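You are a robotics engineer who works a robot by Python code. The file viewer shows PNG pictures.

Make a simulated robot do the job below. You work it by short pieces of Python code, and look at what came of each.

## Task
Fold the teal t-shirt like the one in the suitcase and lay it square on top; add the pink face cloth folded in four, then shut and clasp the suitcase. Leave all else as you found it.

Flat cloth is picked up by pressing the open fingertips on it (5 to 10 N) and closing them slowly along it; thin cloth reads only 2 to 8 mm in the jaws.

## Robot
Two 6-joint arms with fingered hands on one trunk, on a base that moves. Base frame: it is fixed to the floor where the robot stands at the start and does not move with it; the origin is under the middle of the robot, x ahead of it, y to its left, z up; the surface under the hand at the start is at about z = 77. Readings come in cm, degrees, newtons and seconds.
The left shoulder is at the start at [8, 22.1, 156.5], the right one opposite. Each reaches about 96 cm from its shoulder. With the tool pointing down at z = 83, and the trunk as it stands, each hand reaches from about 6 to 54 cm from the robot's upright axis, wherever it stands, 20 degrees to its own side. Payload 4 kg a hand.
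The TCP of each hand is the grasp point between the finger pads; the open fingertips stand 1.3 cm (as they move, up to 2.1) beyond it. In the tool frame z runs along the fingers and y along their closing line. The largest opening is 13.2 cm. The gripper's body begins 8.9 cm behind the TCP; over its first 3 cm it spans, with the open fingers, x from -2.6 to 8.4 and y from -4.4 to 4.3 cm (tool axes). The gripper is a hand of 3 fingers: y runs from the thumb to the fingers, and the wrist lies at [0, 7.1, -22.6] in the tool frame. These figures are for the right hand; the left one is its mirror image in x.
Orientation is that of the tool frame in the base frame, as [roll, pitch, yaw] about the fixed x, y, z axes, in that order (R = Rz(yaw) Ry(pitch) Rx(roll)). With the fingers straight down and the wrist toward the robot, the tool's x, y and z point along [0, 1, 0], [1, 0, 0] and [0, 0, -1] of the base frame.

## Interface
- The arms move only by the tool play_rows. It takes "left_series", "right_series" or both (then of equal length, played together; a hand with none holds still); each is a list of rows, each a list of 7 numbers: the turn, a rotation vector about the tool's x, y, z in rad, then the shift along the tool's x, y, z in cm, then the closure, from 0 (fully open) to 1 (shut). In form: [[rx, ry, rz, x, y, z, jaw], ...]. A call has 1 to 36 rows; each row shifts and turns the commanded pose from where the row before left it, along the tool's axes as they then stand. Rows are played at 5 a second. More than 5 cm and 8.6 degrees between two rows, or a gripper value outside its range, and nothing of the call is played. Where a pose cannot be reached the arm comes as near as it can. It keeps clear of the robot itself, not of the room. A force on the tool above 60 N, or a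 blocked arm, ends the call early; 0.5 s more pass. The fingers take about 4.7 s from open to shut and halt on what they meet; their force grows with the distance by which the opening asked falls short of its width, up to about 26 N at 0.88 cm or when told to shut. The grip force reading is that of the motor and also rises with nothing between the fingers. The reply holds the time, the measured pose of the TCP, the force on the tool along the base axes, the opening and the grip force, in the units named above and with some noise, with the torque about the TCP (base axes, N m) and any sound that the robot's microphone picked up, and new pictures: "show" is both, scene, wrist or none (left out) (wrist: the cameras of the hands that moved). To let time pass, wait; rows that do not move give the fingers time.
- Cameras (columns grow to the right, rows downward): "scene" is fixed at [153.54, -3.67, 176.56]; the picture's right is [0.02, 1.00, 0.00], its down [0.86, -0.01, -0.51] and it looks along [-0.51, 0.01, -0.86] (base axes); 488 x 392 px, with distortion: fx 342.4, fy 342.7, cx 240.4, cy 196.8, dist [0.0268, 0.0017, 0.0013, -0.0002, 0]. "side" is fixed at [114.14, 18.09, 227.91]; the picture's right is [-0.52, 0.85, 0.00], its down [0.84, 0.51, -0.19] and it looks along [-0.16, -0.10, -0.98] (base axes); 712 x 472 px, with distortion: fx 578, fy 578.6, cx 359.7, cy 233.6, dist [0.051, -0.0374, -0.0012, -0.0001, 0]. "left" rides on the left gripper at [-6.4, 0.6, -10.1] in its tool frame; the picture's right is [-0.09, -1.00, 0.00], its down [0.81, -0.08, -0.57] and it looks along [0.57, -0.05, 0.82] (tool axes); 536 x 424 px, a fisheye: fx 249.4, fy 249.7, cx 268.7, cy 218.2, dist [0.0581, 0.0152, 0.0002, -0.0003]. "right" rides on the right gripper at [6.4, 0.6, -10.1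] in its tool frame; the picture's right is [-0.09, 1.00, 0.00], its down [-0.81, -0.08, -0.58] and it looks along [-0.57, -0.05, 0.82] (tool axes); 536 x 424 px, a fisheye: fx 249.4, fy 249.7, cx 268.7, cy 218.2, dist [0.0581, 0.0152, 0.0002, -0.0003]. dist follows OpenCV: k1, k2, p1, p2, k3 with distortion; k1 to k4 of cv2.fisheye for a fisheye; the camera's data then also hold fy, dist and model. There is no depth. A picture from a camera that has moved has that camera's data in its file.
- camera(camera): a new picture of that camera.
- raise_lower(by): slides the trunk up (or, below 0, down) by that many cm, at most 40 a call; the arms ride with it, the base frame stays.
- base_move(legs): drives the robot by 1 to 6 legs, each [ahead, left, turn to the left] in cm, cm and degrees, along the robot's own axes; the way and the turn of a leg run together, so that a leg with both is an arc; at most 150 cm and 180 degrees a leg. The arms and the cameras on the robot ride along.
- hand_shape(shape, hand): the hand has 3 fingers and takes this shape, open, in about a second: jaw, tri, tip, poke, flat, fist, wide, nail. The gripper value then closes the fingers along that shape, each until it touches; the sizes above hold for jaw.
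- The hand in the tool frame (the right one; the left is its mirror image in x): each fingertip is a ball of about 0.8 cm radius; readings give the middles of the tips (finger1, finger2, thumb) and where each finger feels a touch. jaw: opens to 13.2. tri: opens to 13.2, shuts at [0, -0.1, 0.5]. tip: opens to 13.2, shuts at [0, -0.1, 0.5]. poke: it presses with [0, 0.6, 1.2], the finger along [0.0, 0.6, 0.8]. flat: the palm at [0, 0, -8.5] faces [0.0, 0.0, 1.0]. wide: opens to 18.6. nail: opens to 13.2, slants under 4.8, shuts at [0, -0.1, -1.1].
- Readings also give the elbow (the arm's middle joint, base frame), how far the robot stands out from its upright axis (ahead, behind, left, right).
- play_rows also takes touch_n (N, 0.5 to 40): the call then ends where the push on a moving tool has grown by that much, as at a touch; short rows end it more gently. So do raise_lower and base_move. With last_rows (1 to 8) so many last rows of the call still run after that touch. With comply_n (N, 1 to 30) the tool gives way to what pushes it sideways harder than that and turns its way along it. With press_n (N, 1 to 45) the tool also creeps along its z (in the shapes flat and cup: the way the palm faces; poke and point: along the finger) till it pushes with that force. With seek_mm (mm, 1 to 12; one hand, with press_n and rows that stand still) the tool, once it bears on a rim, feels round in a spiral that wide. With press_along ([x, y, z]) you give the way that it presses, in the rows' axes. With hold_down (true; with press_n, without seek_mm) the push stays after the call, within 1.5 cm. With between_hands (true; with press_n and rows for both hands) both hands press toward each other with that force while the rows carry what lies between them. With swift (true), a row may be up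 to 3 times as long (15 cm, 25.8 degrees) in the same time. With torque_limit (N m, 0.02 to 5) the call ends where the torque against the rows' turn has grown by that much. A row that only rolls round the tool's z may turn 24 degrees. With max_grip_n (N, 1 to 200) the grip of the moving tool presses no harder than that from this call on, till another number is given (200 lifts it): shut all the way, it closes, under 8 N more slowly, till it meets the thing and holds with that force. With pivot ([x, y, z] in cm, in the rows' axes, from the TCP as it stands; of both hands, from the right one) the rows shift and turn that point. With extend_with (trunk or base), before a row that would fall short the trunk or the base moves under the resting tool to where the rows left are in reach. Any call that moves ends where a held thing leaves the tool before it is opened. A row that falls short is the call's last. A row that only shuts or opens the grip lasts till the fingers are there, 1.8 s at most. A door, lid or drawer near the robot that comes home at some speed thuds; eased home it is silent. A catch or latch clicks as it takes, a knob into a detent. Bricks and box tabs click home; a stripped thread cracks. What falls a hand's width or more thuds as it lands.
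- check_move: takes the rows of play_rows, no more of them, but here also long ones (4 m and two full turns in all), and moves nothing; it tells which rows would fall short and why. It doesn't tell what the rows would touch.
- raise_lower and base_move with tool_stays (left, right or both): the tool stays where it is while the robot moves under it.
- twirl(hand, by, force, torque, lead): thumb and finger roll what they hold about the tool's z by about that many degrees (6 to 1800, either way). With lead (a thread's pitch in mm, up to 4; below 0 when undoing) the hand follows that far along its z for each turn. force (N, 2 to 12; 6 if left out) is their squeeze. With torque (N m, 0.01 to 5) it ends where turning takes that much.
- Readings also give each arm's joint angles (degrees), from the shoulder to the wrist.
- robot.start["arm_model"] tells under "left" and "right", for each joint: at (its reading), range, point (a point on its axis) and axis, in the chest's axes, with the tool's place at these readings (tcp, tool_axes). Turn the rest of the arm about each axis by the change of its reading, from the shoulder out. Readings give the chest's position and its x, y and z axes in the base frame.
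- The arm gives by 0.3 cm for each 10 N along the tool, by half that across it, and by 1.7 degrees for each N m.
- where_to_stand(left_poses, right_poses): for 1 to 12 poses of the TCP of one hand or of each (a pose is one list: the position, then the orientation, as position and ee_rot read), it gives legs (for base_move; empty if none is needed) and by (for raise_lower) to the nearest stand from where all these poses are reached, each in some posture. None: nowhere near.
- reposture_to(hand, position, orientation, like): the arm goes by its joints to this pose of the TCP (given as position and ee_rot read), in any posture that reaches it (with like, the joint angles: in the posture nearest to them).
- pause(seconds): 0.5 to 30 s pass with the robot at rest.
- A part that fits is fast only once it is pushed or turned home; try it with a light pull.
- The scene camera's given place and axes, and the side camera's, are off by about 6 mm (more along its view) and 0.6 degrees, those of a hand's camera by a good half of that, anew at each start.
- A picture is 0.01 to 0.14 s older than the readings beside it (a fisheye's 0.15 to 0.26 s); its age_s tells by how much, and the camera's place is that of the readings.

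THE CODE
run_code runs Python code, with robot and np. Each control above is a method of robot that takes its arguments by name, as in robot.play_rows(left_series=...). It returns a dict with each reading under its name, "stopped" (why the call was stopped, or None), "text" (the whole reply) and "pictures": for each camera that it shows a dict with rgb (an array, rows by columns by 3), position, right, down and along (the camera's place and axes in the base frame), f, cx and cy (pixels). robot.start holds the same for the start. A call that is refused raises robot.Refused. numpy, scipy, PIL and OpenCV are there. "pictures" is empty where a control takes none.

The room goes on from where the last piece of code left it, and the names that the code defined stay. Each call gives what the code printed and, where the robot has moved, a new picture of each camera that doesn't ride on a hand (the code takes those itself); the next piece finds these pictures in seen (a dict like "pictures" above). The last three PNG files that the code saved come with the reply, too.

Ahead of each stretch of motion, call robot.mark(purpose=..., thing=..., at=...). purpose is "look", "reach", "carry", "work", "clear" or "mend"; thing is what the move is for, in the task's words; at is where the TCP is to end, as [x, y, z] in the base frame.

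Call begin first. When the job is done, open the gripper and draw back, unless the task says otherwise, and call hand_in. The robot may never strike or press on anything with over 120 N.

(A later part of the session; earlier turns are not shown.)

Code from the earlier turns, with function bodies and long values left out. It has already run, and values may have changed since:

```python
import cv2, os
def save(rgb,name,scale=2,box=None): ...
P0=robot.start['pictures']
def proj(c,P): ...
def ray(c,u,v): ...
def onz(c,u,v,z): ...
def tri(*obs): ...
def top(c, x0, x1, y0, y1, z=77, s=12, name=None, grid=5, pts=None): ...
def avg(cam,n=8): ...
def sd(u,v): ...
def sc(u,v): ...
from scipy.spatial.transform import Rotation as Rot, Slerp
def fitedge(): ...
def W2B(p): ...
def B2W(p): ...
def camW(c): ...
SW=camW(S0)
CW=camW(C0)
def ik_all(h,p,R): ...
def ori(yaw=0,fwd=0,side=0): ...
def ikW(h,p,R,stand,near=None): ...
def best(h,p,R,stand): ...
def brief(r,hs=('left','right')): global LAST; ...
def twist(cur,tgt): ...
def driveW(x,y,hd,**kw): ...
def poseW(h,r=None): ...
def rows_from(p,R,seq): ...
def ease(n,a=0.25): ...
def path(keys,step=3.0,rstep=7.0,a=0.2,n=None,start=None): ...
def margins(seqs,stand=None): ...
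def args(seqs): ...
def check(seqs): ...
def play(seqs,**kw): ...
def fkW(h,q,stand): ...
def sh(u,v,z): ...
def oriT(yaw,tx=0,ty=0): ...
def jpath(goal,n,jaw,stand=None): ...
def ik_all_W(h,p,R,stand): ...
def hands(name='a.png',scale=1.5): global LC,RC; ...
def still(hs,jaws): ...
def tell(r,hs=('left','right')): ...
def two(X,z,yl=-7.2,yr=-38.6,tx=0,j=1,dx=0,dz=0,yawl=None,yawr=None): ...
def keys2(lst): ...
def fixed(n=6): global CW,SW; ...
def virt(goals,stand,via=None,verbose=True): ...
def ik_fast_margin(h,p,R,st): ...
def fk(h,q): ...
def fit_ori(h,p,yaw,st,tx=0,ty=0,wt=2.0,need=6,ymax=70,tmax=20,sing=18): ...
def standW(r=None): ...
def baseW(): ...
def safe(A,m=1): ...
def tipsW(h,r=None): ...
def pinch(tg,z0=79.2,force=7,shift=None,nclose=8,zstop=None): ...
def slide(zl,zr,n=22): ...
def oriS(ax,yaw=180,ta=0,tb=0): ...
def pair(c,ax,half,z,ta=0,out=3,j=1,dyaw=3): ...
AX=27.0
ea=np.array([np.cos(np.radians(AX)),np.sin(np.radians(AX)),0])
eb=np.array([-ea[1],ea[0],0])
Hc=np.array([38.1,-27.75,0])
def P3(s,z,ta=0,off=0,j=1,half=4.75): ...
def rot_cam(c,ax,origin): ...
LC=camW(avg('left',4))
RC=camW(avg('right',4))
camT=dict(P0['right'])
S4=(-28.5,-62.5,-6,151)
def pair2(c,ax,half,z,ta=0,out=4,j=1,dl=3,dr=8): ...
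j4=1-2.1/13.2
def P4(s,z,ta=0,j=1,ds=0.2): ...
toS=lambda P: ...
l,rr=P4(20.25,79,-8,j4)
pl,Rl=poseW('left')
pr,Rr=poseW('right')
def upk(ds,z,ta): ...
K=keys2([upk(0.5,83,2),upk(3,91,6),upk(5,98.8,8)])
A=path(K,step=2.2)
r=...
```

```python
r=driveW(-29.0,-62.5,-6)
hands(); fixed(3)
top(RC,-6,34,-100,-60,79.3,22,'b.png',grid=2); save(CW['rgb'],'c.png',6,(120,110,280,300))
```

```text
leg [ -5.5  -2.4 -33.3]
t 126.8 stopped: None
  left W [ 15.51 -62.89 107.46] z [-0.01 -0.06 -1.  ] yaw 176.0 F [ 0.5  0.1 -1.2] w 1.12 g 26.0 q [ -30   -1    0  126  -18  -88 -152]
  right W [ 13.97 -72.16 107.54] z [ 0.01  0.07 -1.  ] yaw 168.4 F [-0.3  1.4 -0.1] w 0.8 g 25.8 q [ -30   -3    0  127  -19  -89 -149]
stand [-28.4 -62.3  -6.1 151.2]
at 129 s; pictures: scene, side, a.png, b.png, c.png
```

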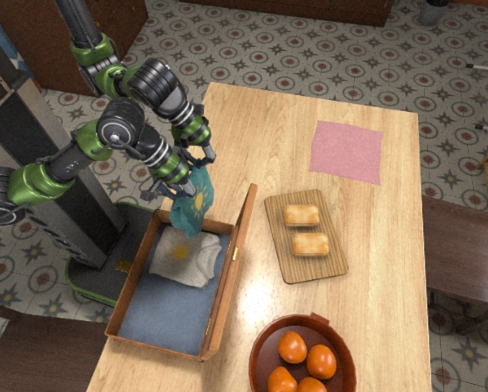

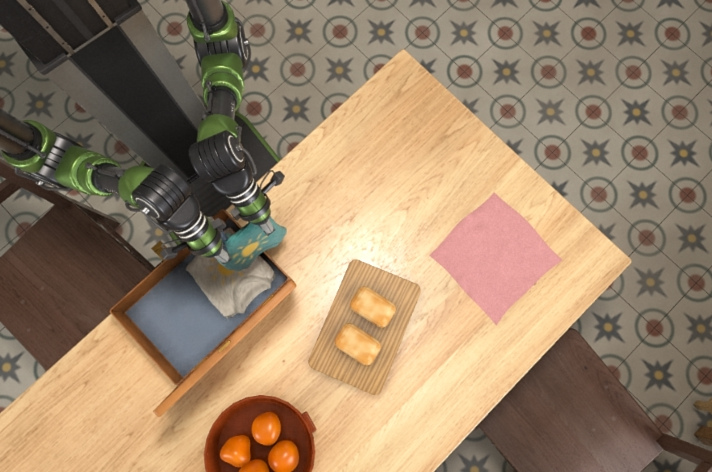

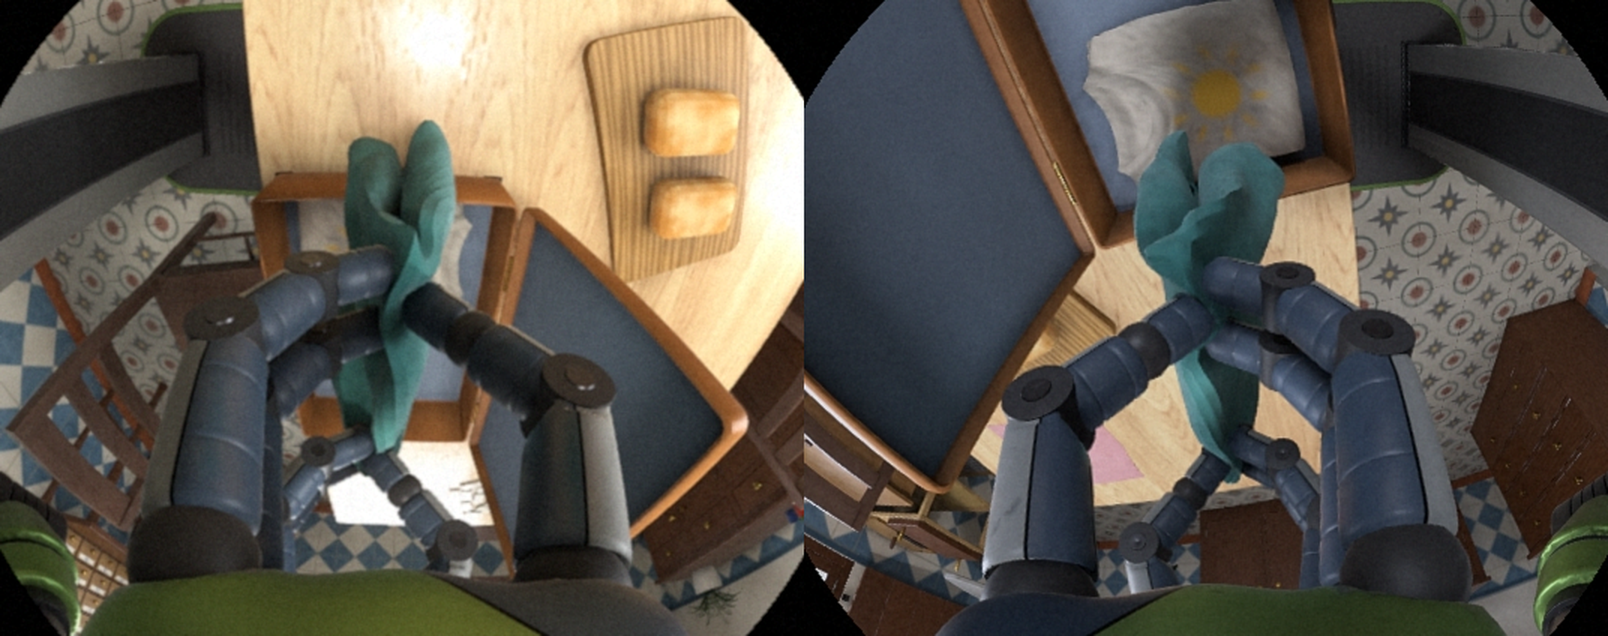

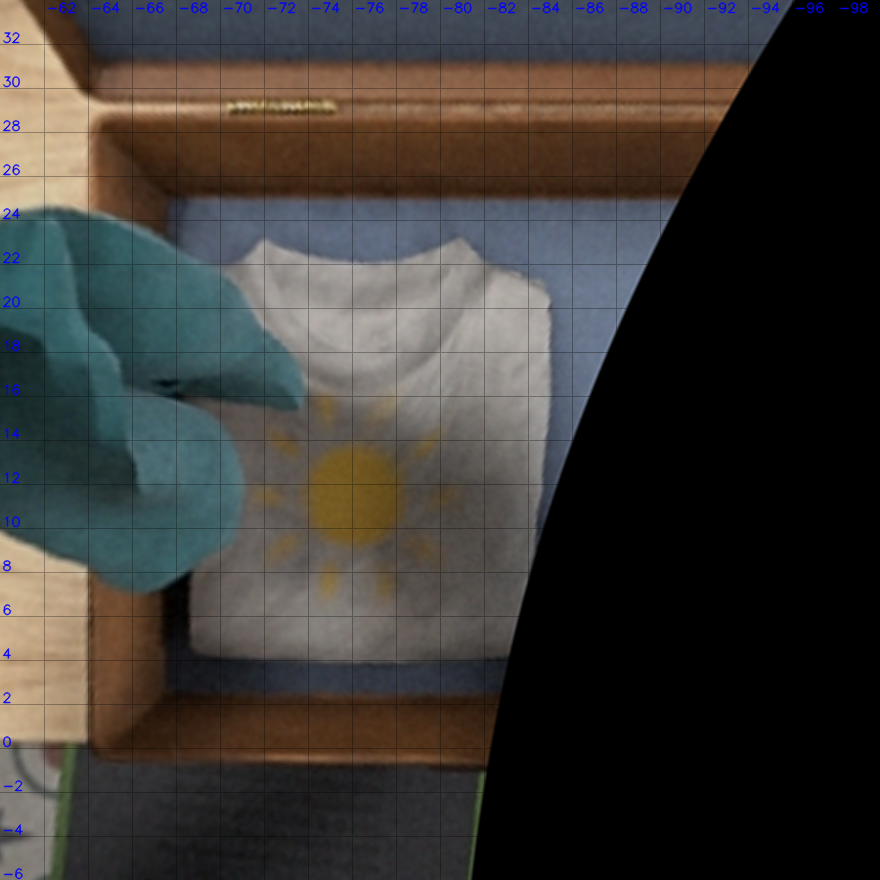

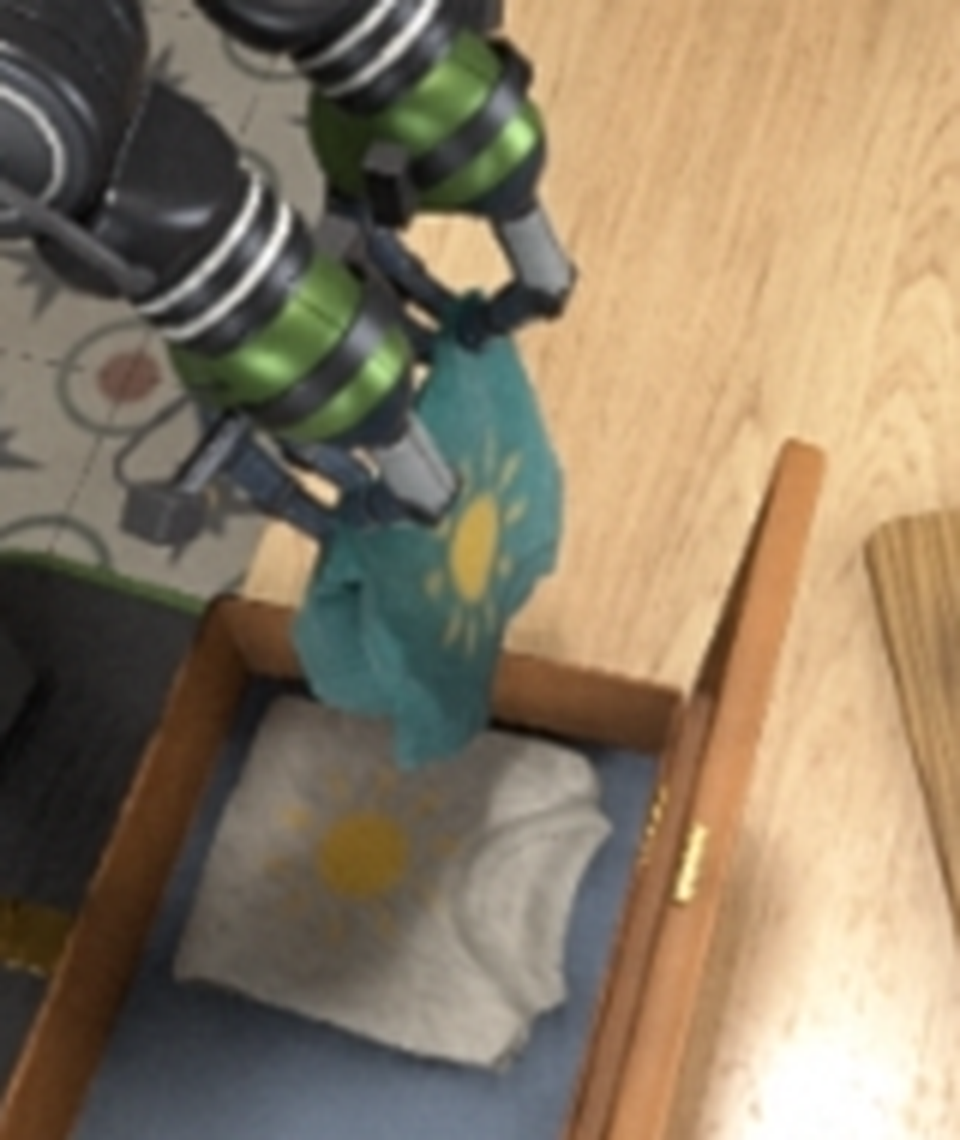

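```python
print('collar B',tri((RC,1181/1.5-536,131/1.5),(CW,120+408/6-.5,110+768/6-.5)))
print('hem B',tri((RC,1243/1.5-536,142/1.5),(CW,120+352/6-.5,110+714/6-.5)))
print('shoulder A',tri((LC,428/1.5,121/1.5),(CW,120+556/6-.5,110+568/6-.5)))
print('hem bulge',tri((RC,1284/1.5-536,178/1.5),(CW,120+294/6-.5,110+630/6-.5)))
print('hem A ray at z90', onz(LC,370/1.5,138/1.5,90).round(1), onz(LC,350/1.5,145/1.5,90).round(1))
# suitcase rim and lid from both hand cameras
print('rim near front',tri((RC,1354/1.5-536,177/1.5),(LC,252/1.5,201/1.5)))
print('rim near back',tri((RC,1101/1.5-536,246/1.5),(LC,516/1.5,207/1.5)))
print('lid near tip',tri((RC,938/1.5-536,490/1.5),(LC,735/1.5,424/1.5)))
save(SW['rgb'],'a.png',8,(180,190,310,320))
```

```text
collar B (array([ 14.65, -75.17,  89.34]), [0.11, 0.11])
hem B (array([ 10.66, -72.56,  87.59]), [0.08, 0.08])
shoulder A (array([ 17.14, -60.32,  83.2 ]), [0.01, 0.01])
hem bulge (array([  8.78, -71.3 ,  93.68]), [0.32, 0.32])
hem A ray at z90 [ 12.8 -60.7  90. ] [ 11.4 -61.2  90. ]
rim near front (array([  1.55, -66.81,  85.64]), [0.1, 0.1])
rim near back (array([ 25.48, -67.01,  85.69]), [0.2, 0.2])
lid near tip (array([ 30.57, -66.99, 109.77]), [0.2, 0.2])
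at 129 s; pictures: a.png
```

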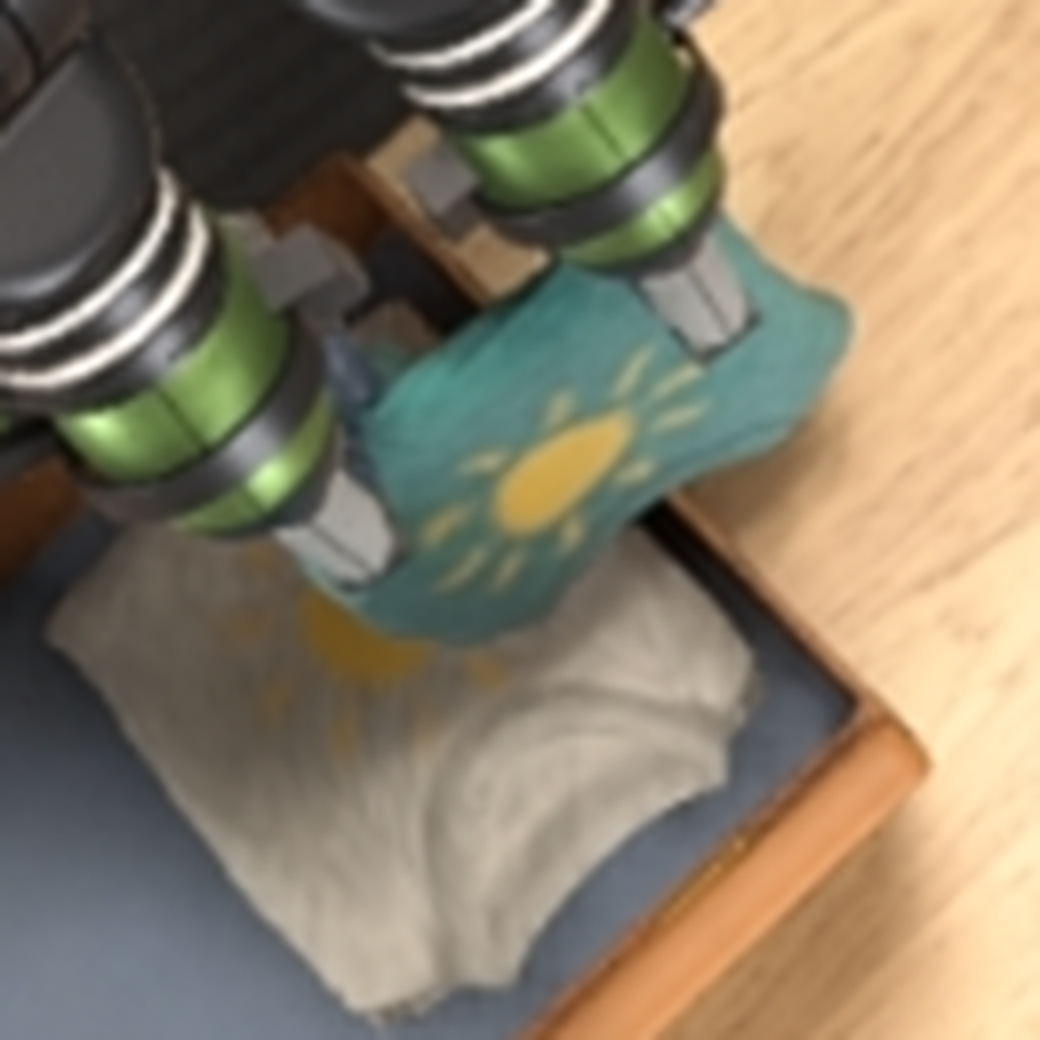

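```python
pl,Rl=poseW('left'); pr,Rr=poseW('right'); half=np.linalg.norm((pl-pr)[:2])/2; print(half)
YC=-76.9
def P5(X,z,ta=0,j=1,Y=None): return pair2((X,YC if Y is None else Y),0,half,z,ta,j=j,dl=4,dr=9)
K=keys2([P5(18,107.3,3,Y=-75.5),P5(19.5,103,8),P5(21.5,100.2,13),P5(24.3,99.6,18)])
A=path(K,step=1.8,rstep=3); margins(A); check(A)
if safe(A):
    r=play(A,touch_n=5); hands(); fixed(3)
    save(CW['rgb'],'b.png',7,(130,140,270,300)); save(SW['rgb'],'c.png',7,(170,200,310,350))
```

```text
4.701427974562621
left 14 margins [21, 23, 26, 26, 26, 26, 28, 32, 36, 40, 44, 47, 48, 49]
   max joint step [2. 2. 0. 3. 3. 4. 3.] end q [ -40.    6.    0.   98.  -43.  -64. -122.]
right 14 margins [20, 19, 15, 13, 10, 9, 8, 8, 8, 9, 10, 11, 12, 12]
   max joint step [3. 2. 0. 3. 2. 6. 3.] end q [ -12.   -6.    0.  111.  -11.  -48. -159.]
n 14 max step [(np.float64(2.01), np.float64(2.7)), (np.float64(2.0), np.float64(2.7))]
every row is in reach
left fingertips at the last pose, as now bent (base frame): [[112.1, -8.7, 98.9], [114.5, -9.0, 99.1], [113.5, -7.3, 99.8]]
right fingertips at the last pose, as now bent (base frame): [[123.3, -11.3, 99.0], [121.2, -10.3, 99.4], [122.8, -9.7, 99.8]]
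t 137.5 stopped: None
  left W [ 24.18 -72.3   99.65] z [ 0.31 -0.06 -0.95] yaw -174.5 F [ 0.6  0.8 -1.6] w 1.12 g 26.0 q [ -40    6    0   98  -44  -64 -122]
  right W [ 24.22 -81.66  99.62] z [ 0.31  0.07 -0.95] yaw 169.2 F [-1.6  2.5  0. ] w 0.8 g 26.3 q [ -12   -6    0  111  -12  -48 -159]
  > left joints allow a turn about the tool's z of: [30.0, -10.0]
  > right joints allow a turn about the tool's z of: [20.0, 0.0]
at 138 s; pictures: scene, side, a.png, b.png, c.png
```

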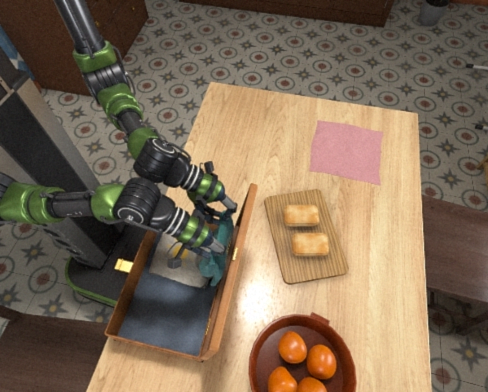

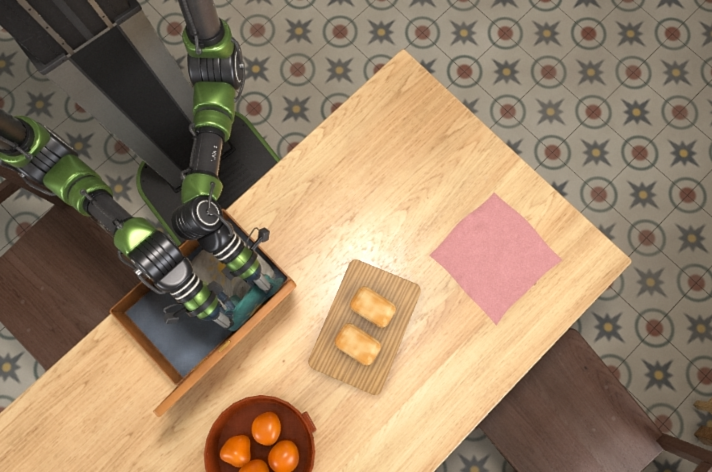

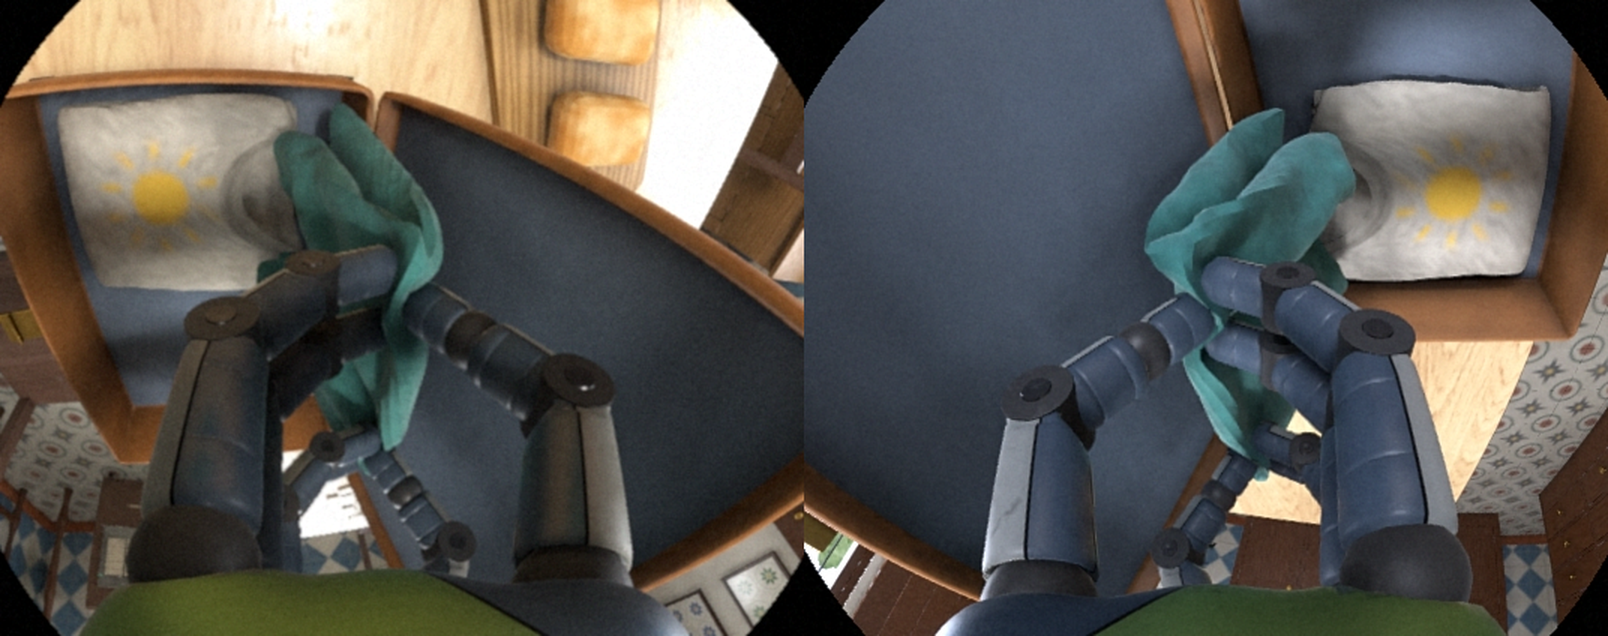

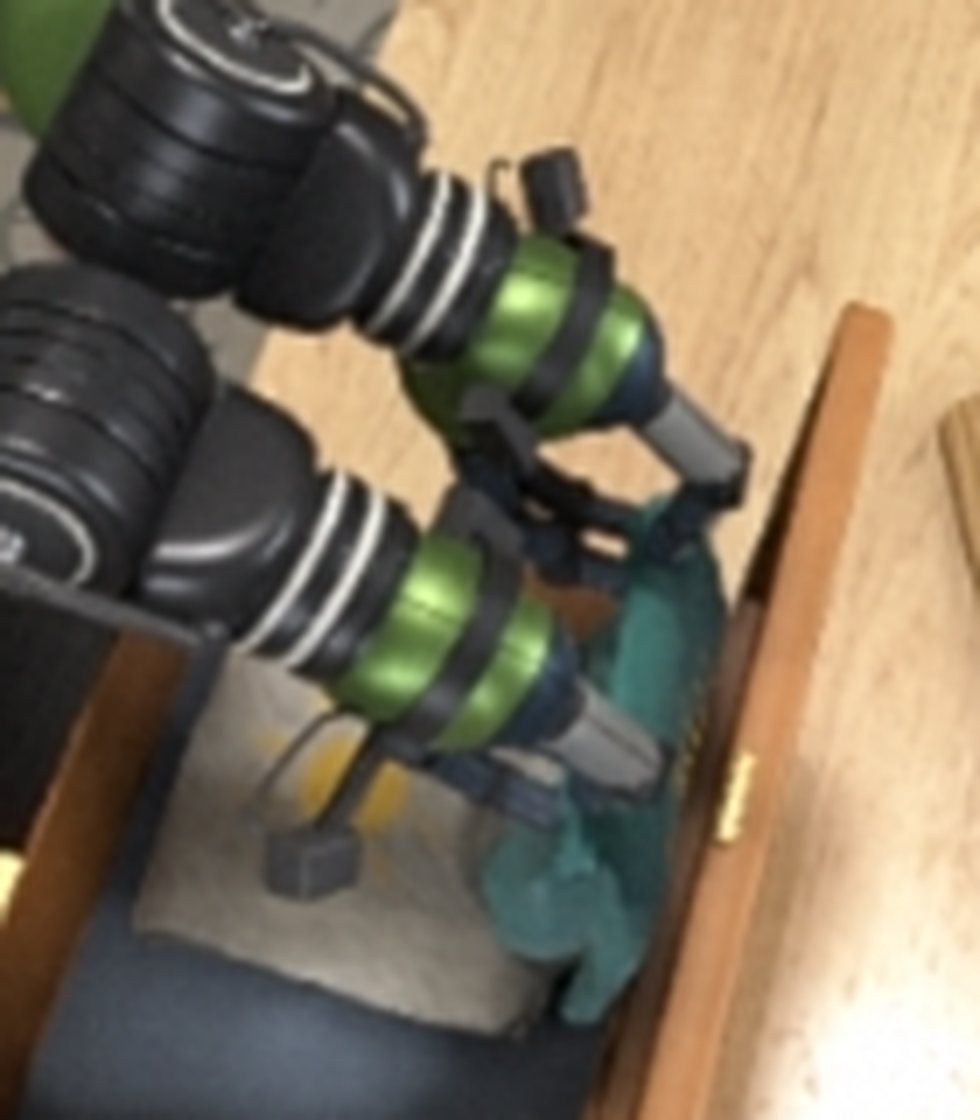

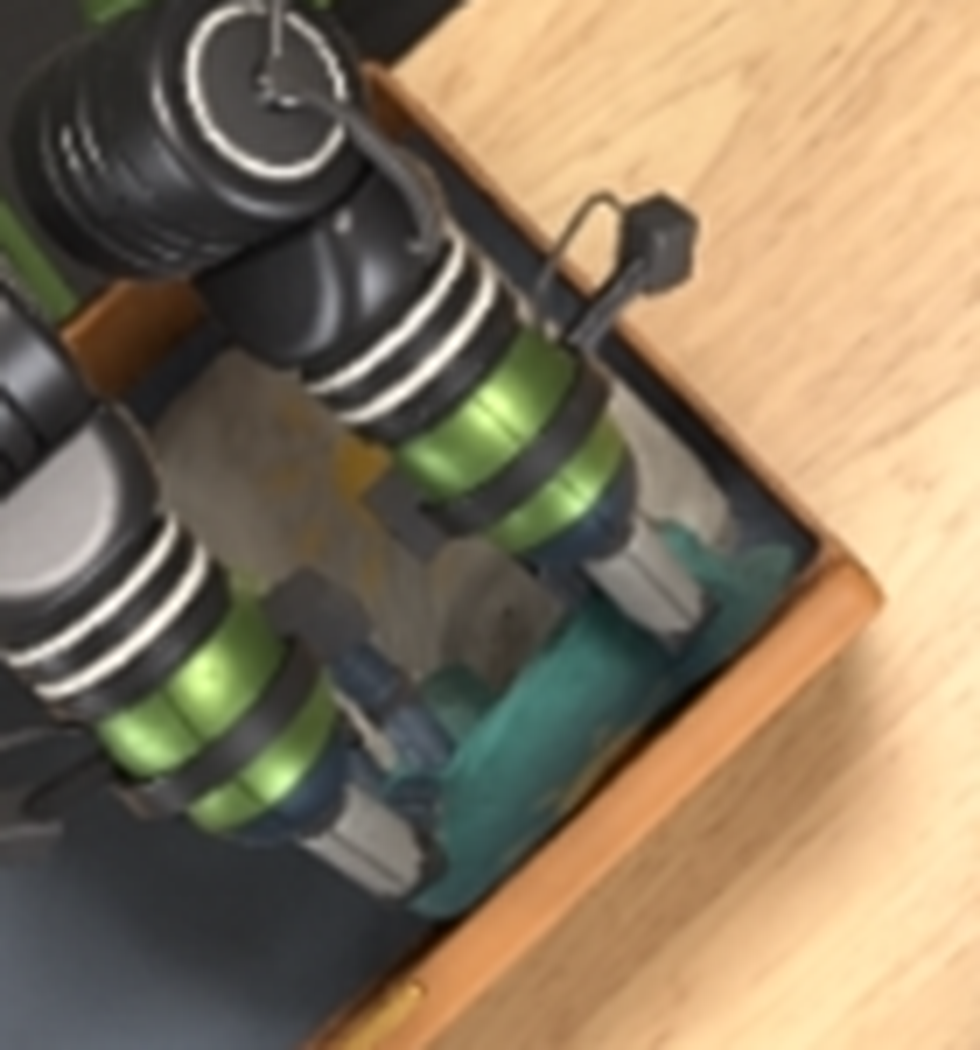

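```python
K=keys2([P5(23.2,98.3,16),P5(19,97,8),P5(13.5,92.7,-5),P5(9.2,87.4,-16)])
A=path(K,step=1.8,rstep=3.5); margins(A); check(A)
if safe(A):
    r=play(A); hands(); fixed(3)
    save(CW['rgb'],'b.png',7,(130,140,270,300)); top(SW,-2,28,-90,-64,81,30,'c.png',grid=2)
```

```text
left 13 margins [49, 49, 48, 45, 43, 42, 41, 40, 39, 39, 40, 40, 40]
   max joint step [1. 1. 0. 2. 3. 3. 1.] end q [ -41.    3.    0.   88.  -17.  -74. -126.]
right 13 margins [13, 12, 11, 10, 10, 9, 9, 8, 8, 7, 7, 7, 7]
   max joint step [0. 1. 0. 2. 1. 3. 1.] end q [ -12.   -9.    0.  101.   -5.  -68. -165.]
n 13 max step [(np.float64(1.88), np.float64(3.3)), (np.float64(1.88), np.float64(3.3))]
every row is in reach
left fingertips at the last pose, as now bent (base frame): [[108.4, -23.3, 87.3], [110.8, -23.7, 87.3], [109.9, -21.8, 87.1]]
right fingertips at the last pose, as now bent (base frame): [[119.7, -26.1, 87.4], [117.6, -25.0, 87.5], [119.1, -24.4, 87.3]]
t 141.4 stopped: None
  left W [  9.18 -72.2   87.44] z [-0.28 -0.06 -0.96] yaw -176.9 F [-0.3  0.7  0.6] w 1.12 g 25.9 q [ -42    3    0   88  -18  -74 -125]
  right W [  9.16 -81.6   87.45] z [-0.28  0.07 -0.96] yaw 171.6 F [ 1.2 -0.1  0.3] w 0.8 g 26.2 q [ -12  -10    0  101   -5  -68 -165]
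  > left joints allow a turn about the tool's z of: [40.0, -20.0]
  > right joints allow a turn about the tool's z of: [20.0, 0.0]
at 142 s; pictures: scene, side, a.png, b.png, c.png
```

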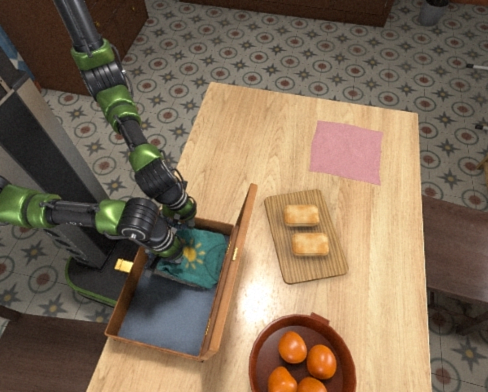

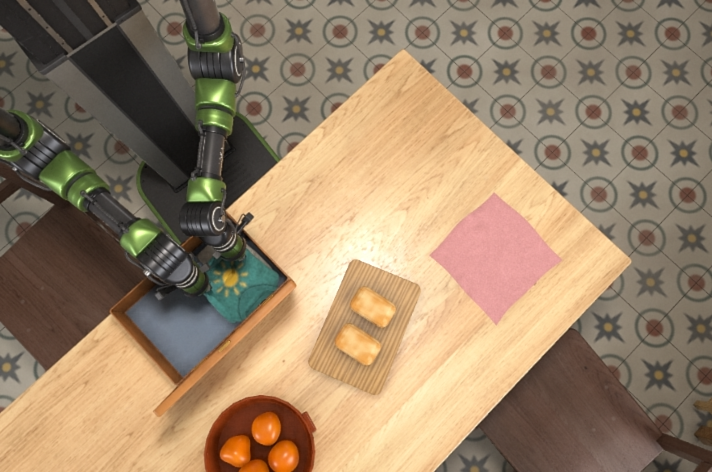

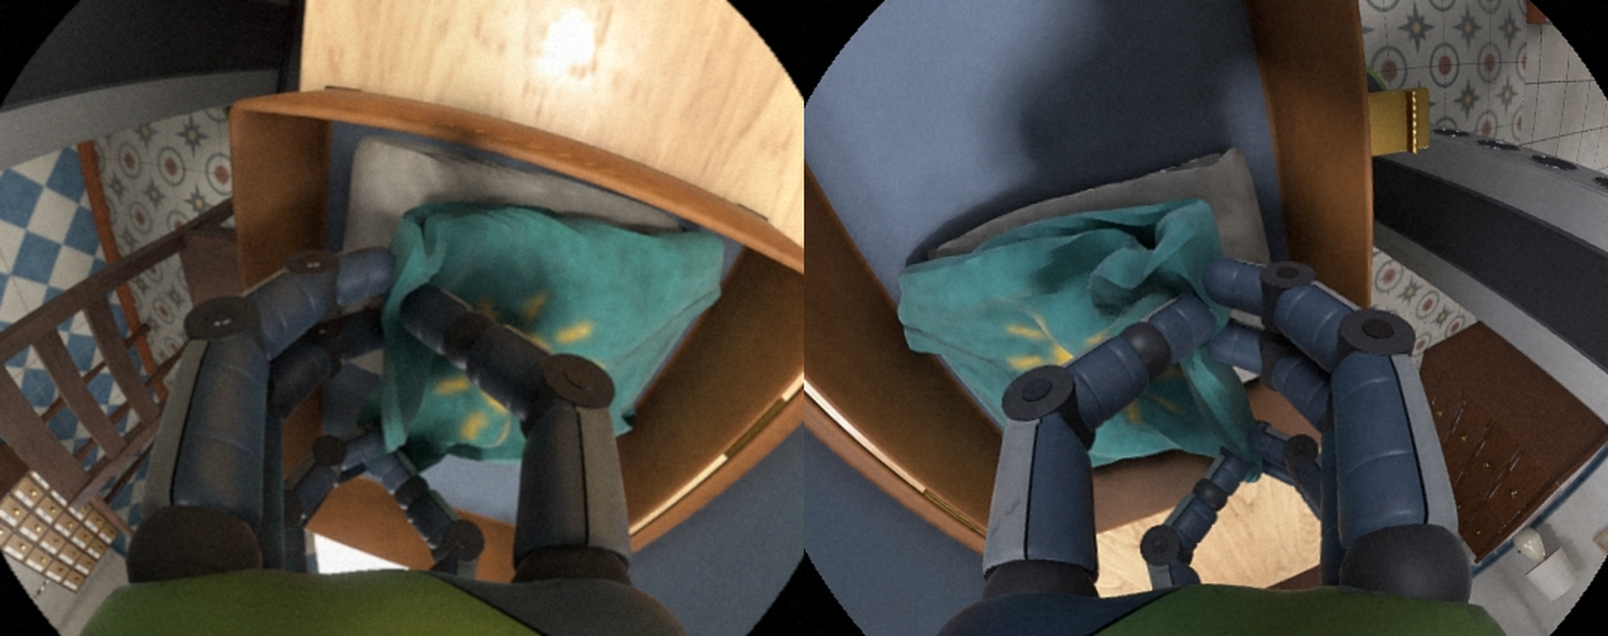

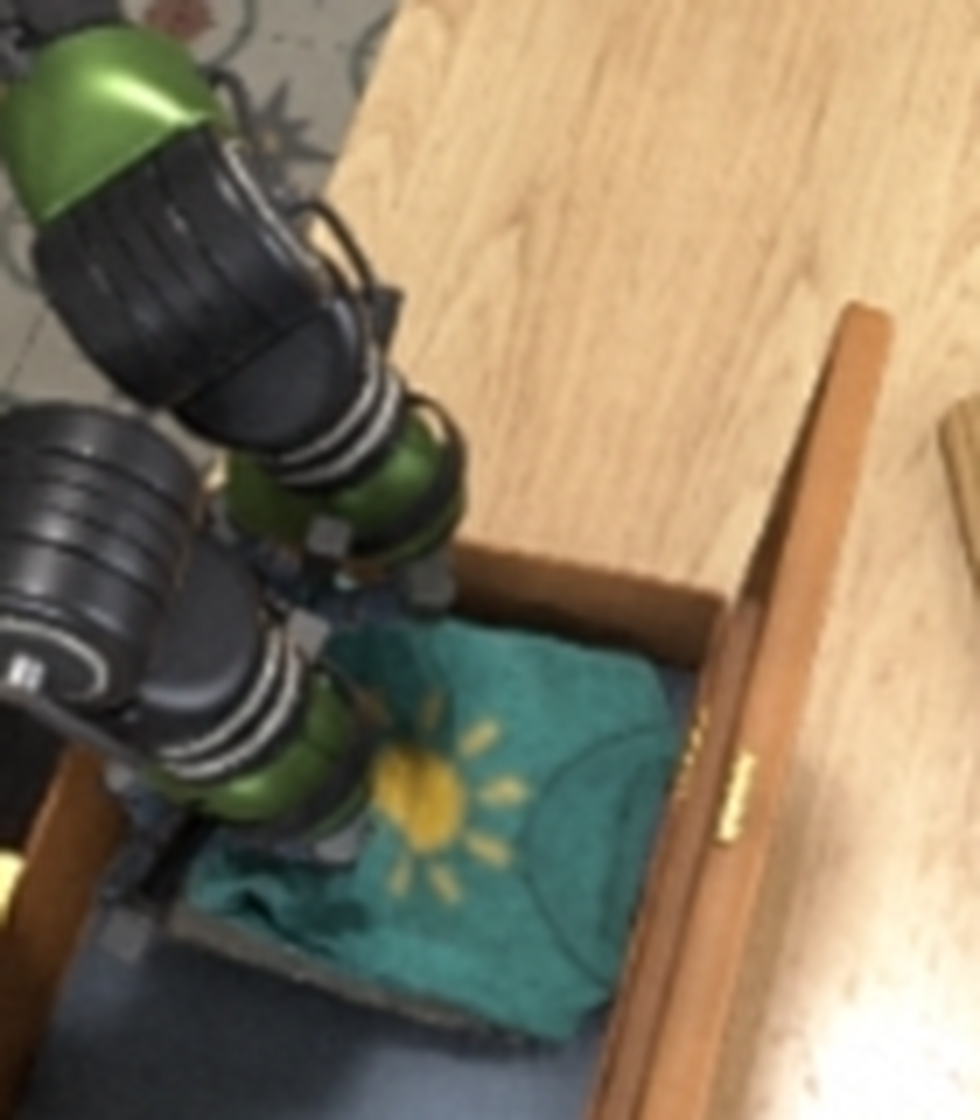

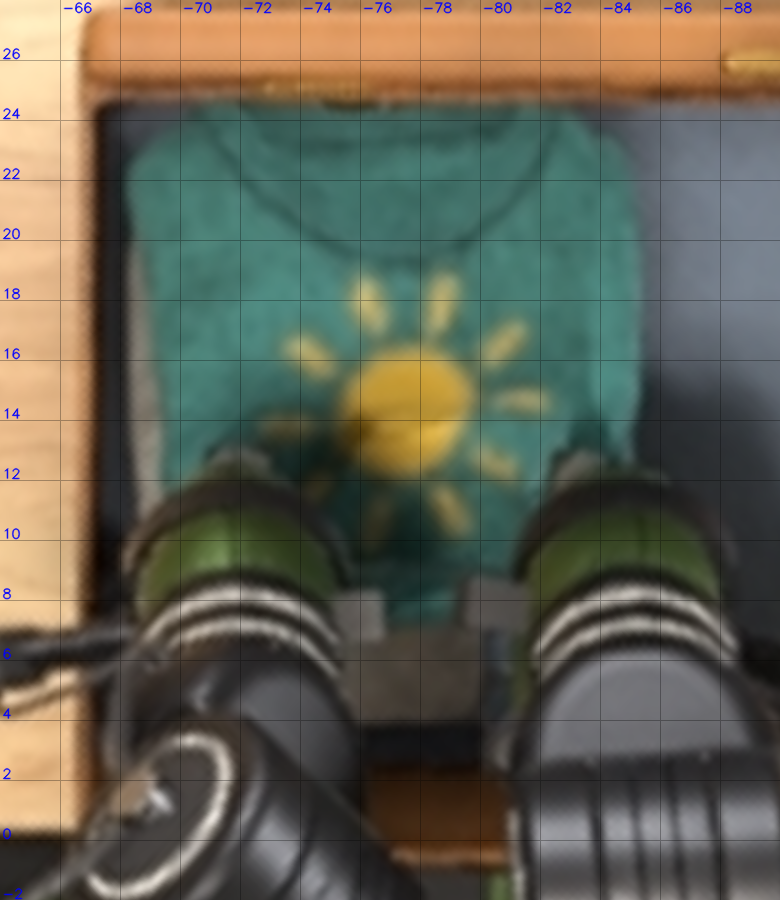

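```python
def sun(c,box):
    im=c['rgb'][box[1]:box[3],box[0]:box[2]].astype(int); m=((im[...,0]-im[...,2])>55)&((im[...,1]-im[...,2])>40)
    m=cv2.morphologyEx(m.astype(np.uint8),cv2.MORPH_OPEN,np.ones((4,4),np.uint8))
    n,lab,st_,cen=cv2.connectedComponentsWithStats(m); i=1+np.argmax(st_[1:,4]); return cen[i]+box[:2]-.5
us=proj(SW,[14.3,-77.5,81]); print(tri((SW,*us),(CW,130+420/7-.5,140+797/7-.5)))
print('neck scoop',tri((SW,*proj(SW,[19.3,-77.3,81])),(CW,130+524/7-.5,140+850/7-.5)))
print('shoulder B',tri((RC,903/1.5-536,268/1.5),(CW,130+575/7-.5,140+1035/7-.5)))
print('neck B',onz(RC,906/1.5-536,347/1.5,80).round(1),'neck A',onz(LC,722/1.5,293/1.5,80).round(1),'shA',onz(LC,720/1.5,238/1.5,80).round(1))
save(LC['rgb'],'a.png',4,(200,70,510,340)); save(RC['rgb'],'b.png',4,(40,80,400,340))
```

```text
(array([ 14.87, -77.35,  82.93]), [0.1, 0.1])
neck scoop (array([ 19.04, -77.43,  79.38]), [0.07, 0.07])
shoulder B (array([ 23.09, -84.42,  77.99]), [0.24, 0.24])
neck B [ 24.6 -81.2  80. ] neck A [ 23.5 -70.7  80. ] shA [ 21.8 -68.2  80. ]
at 142 s; pictures: a.png, b.png
```

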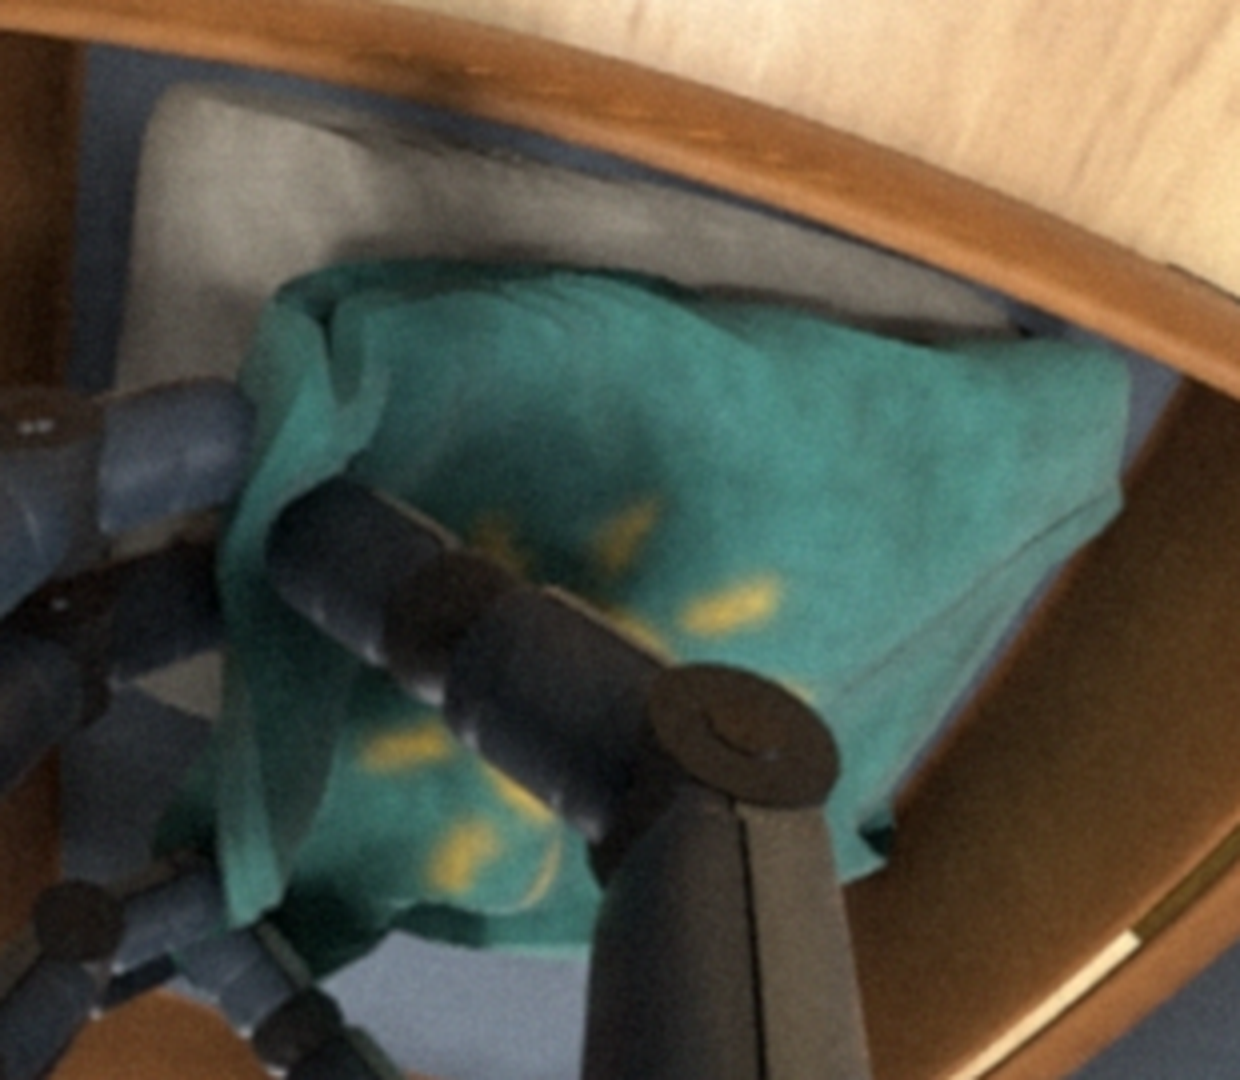

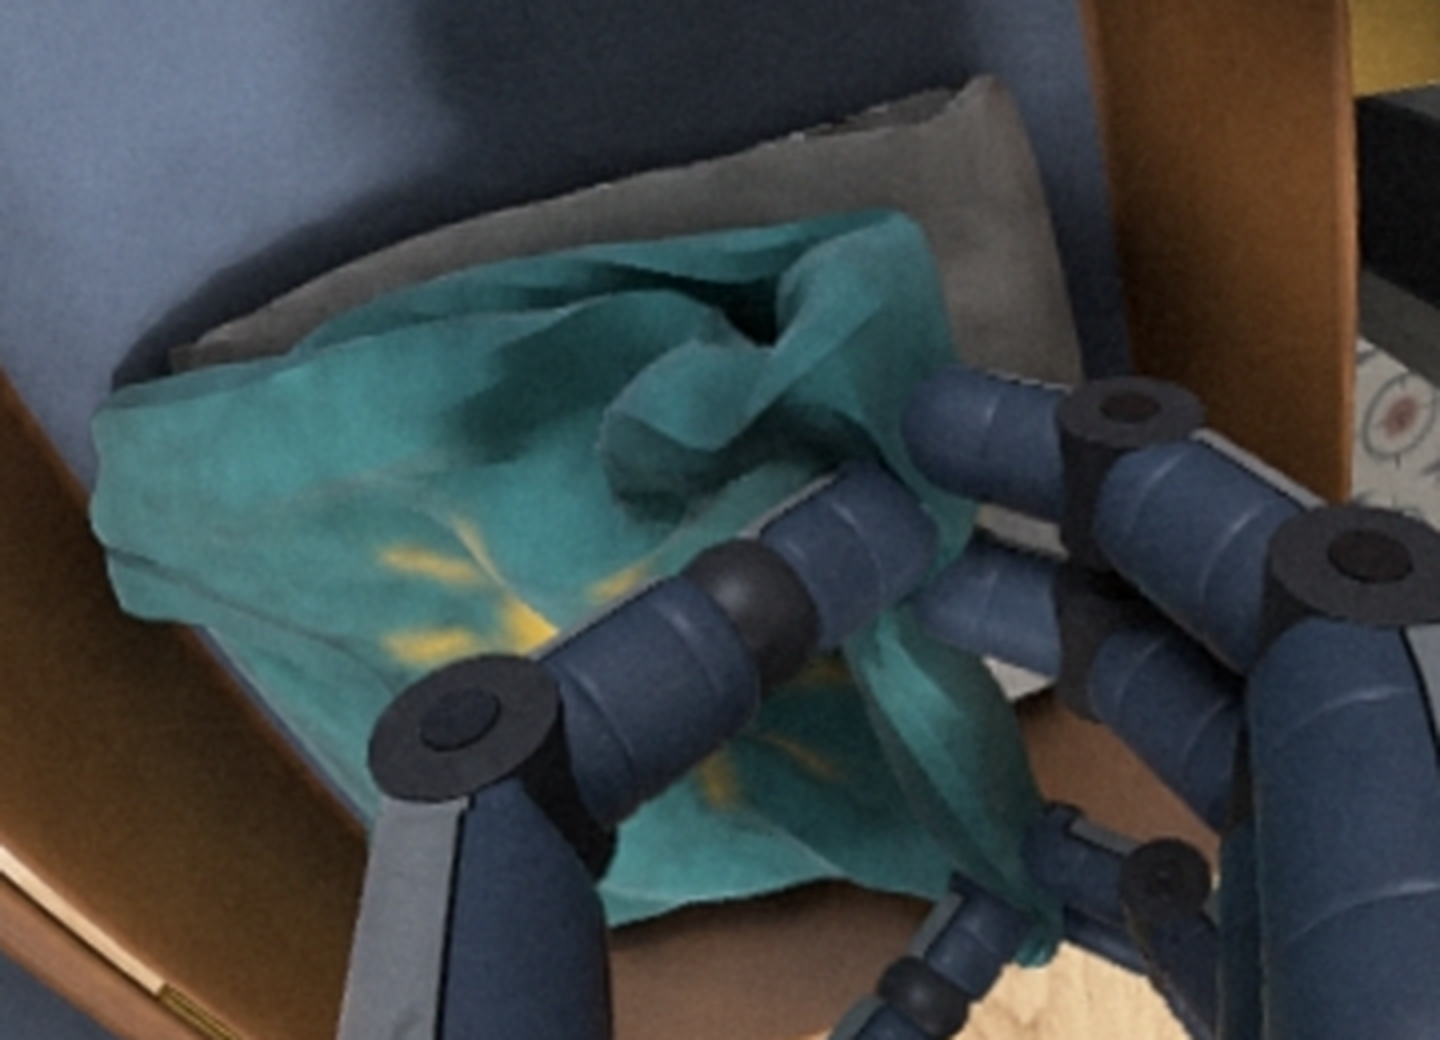

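```python
K=keys2([P5(6.3,86.2,-22),P5(5.1,84.3,-25),P5(4.9,82.3,-26)])
A=path(K,step=1.2,rstep=3.5); margins(A)
if safe(A):
    r=play(A,touch_n=4); hands(); fixed(3)
    save(CW['rgb'],'b.png',7,(130,170,270,300)); top(SW,-2,28,-90,-64,81,30,'c.png',grid=2)
```

```text
left 8 margins [40, 39, 39, 39, 39, 41, 42, 43]
   max joint step [0. 1. 0. 2. 2. 2. 0.] end q [ -42.    5.    0.   77.  -10.  -71. -126.]
right 8 margins [7, 7, 6, 6, 6, 6, 6, 6]
   max joint step [0. 1. 0. 2. 0. 1. 0.] end q [ -12.   -8.    0.   91.   -3.  -69. -165.]
t 145.9 stopped: None
  left W [  4.9  -72.18  82.26] z [-0.44 -0.06 -0.9 ] yaw -177.4 F [0.1 0.5 1.2] w 1.12 g 25.8 q [ -42    4    0   77  -10  -71 -126]
  right W [  4.88 -81.63  82.35] z [-0.44  0.06 -0.9 ] yaw 171.8 F [ 1.  -1.8  1.9] w 0.8 g 25.8 q [ -12   -9    0   91   -4  -69 -165]
  > left joints allow a turn about the tool's z of: [30.0, -20.0]
  > right joints allow a turn about the tool's z of: [20.0, 0.0]
at 146 s; pictures: scene, side, a.png, b.png, c.png
```

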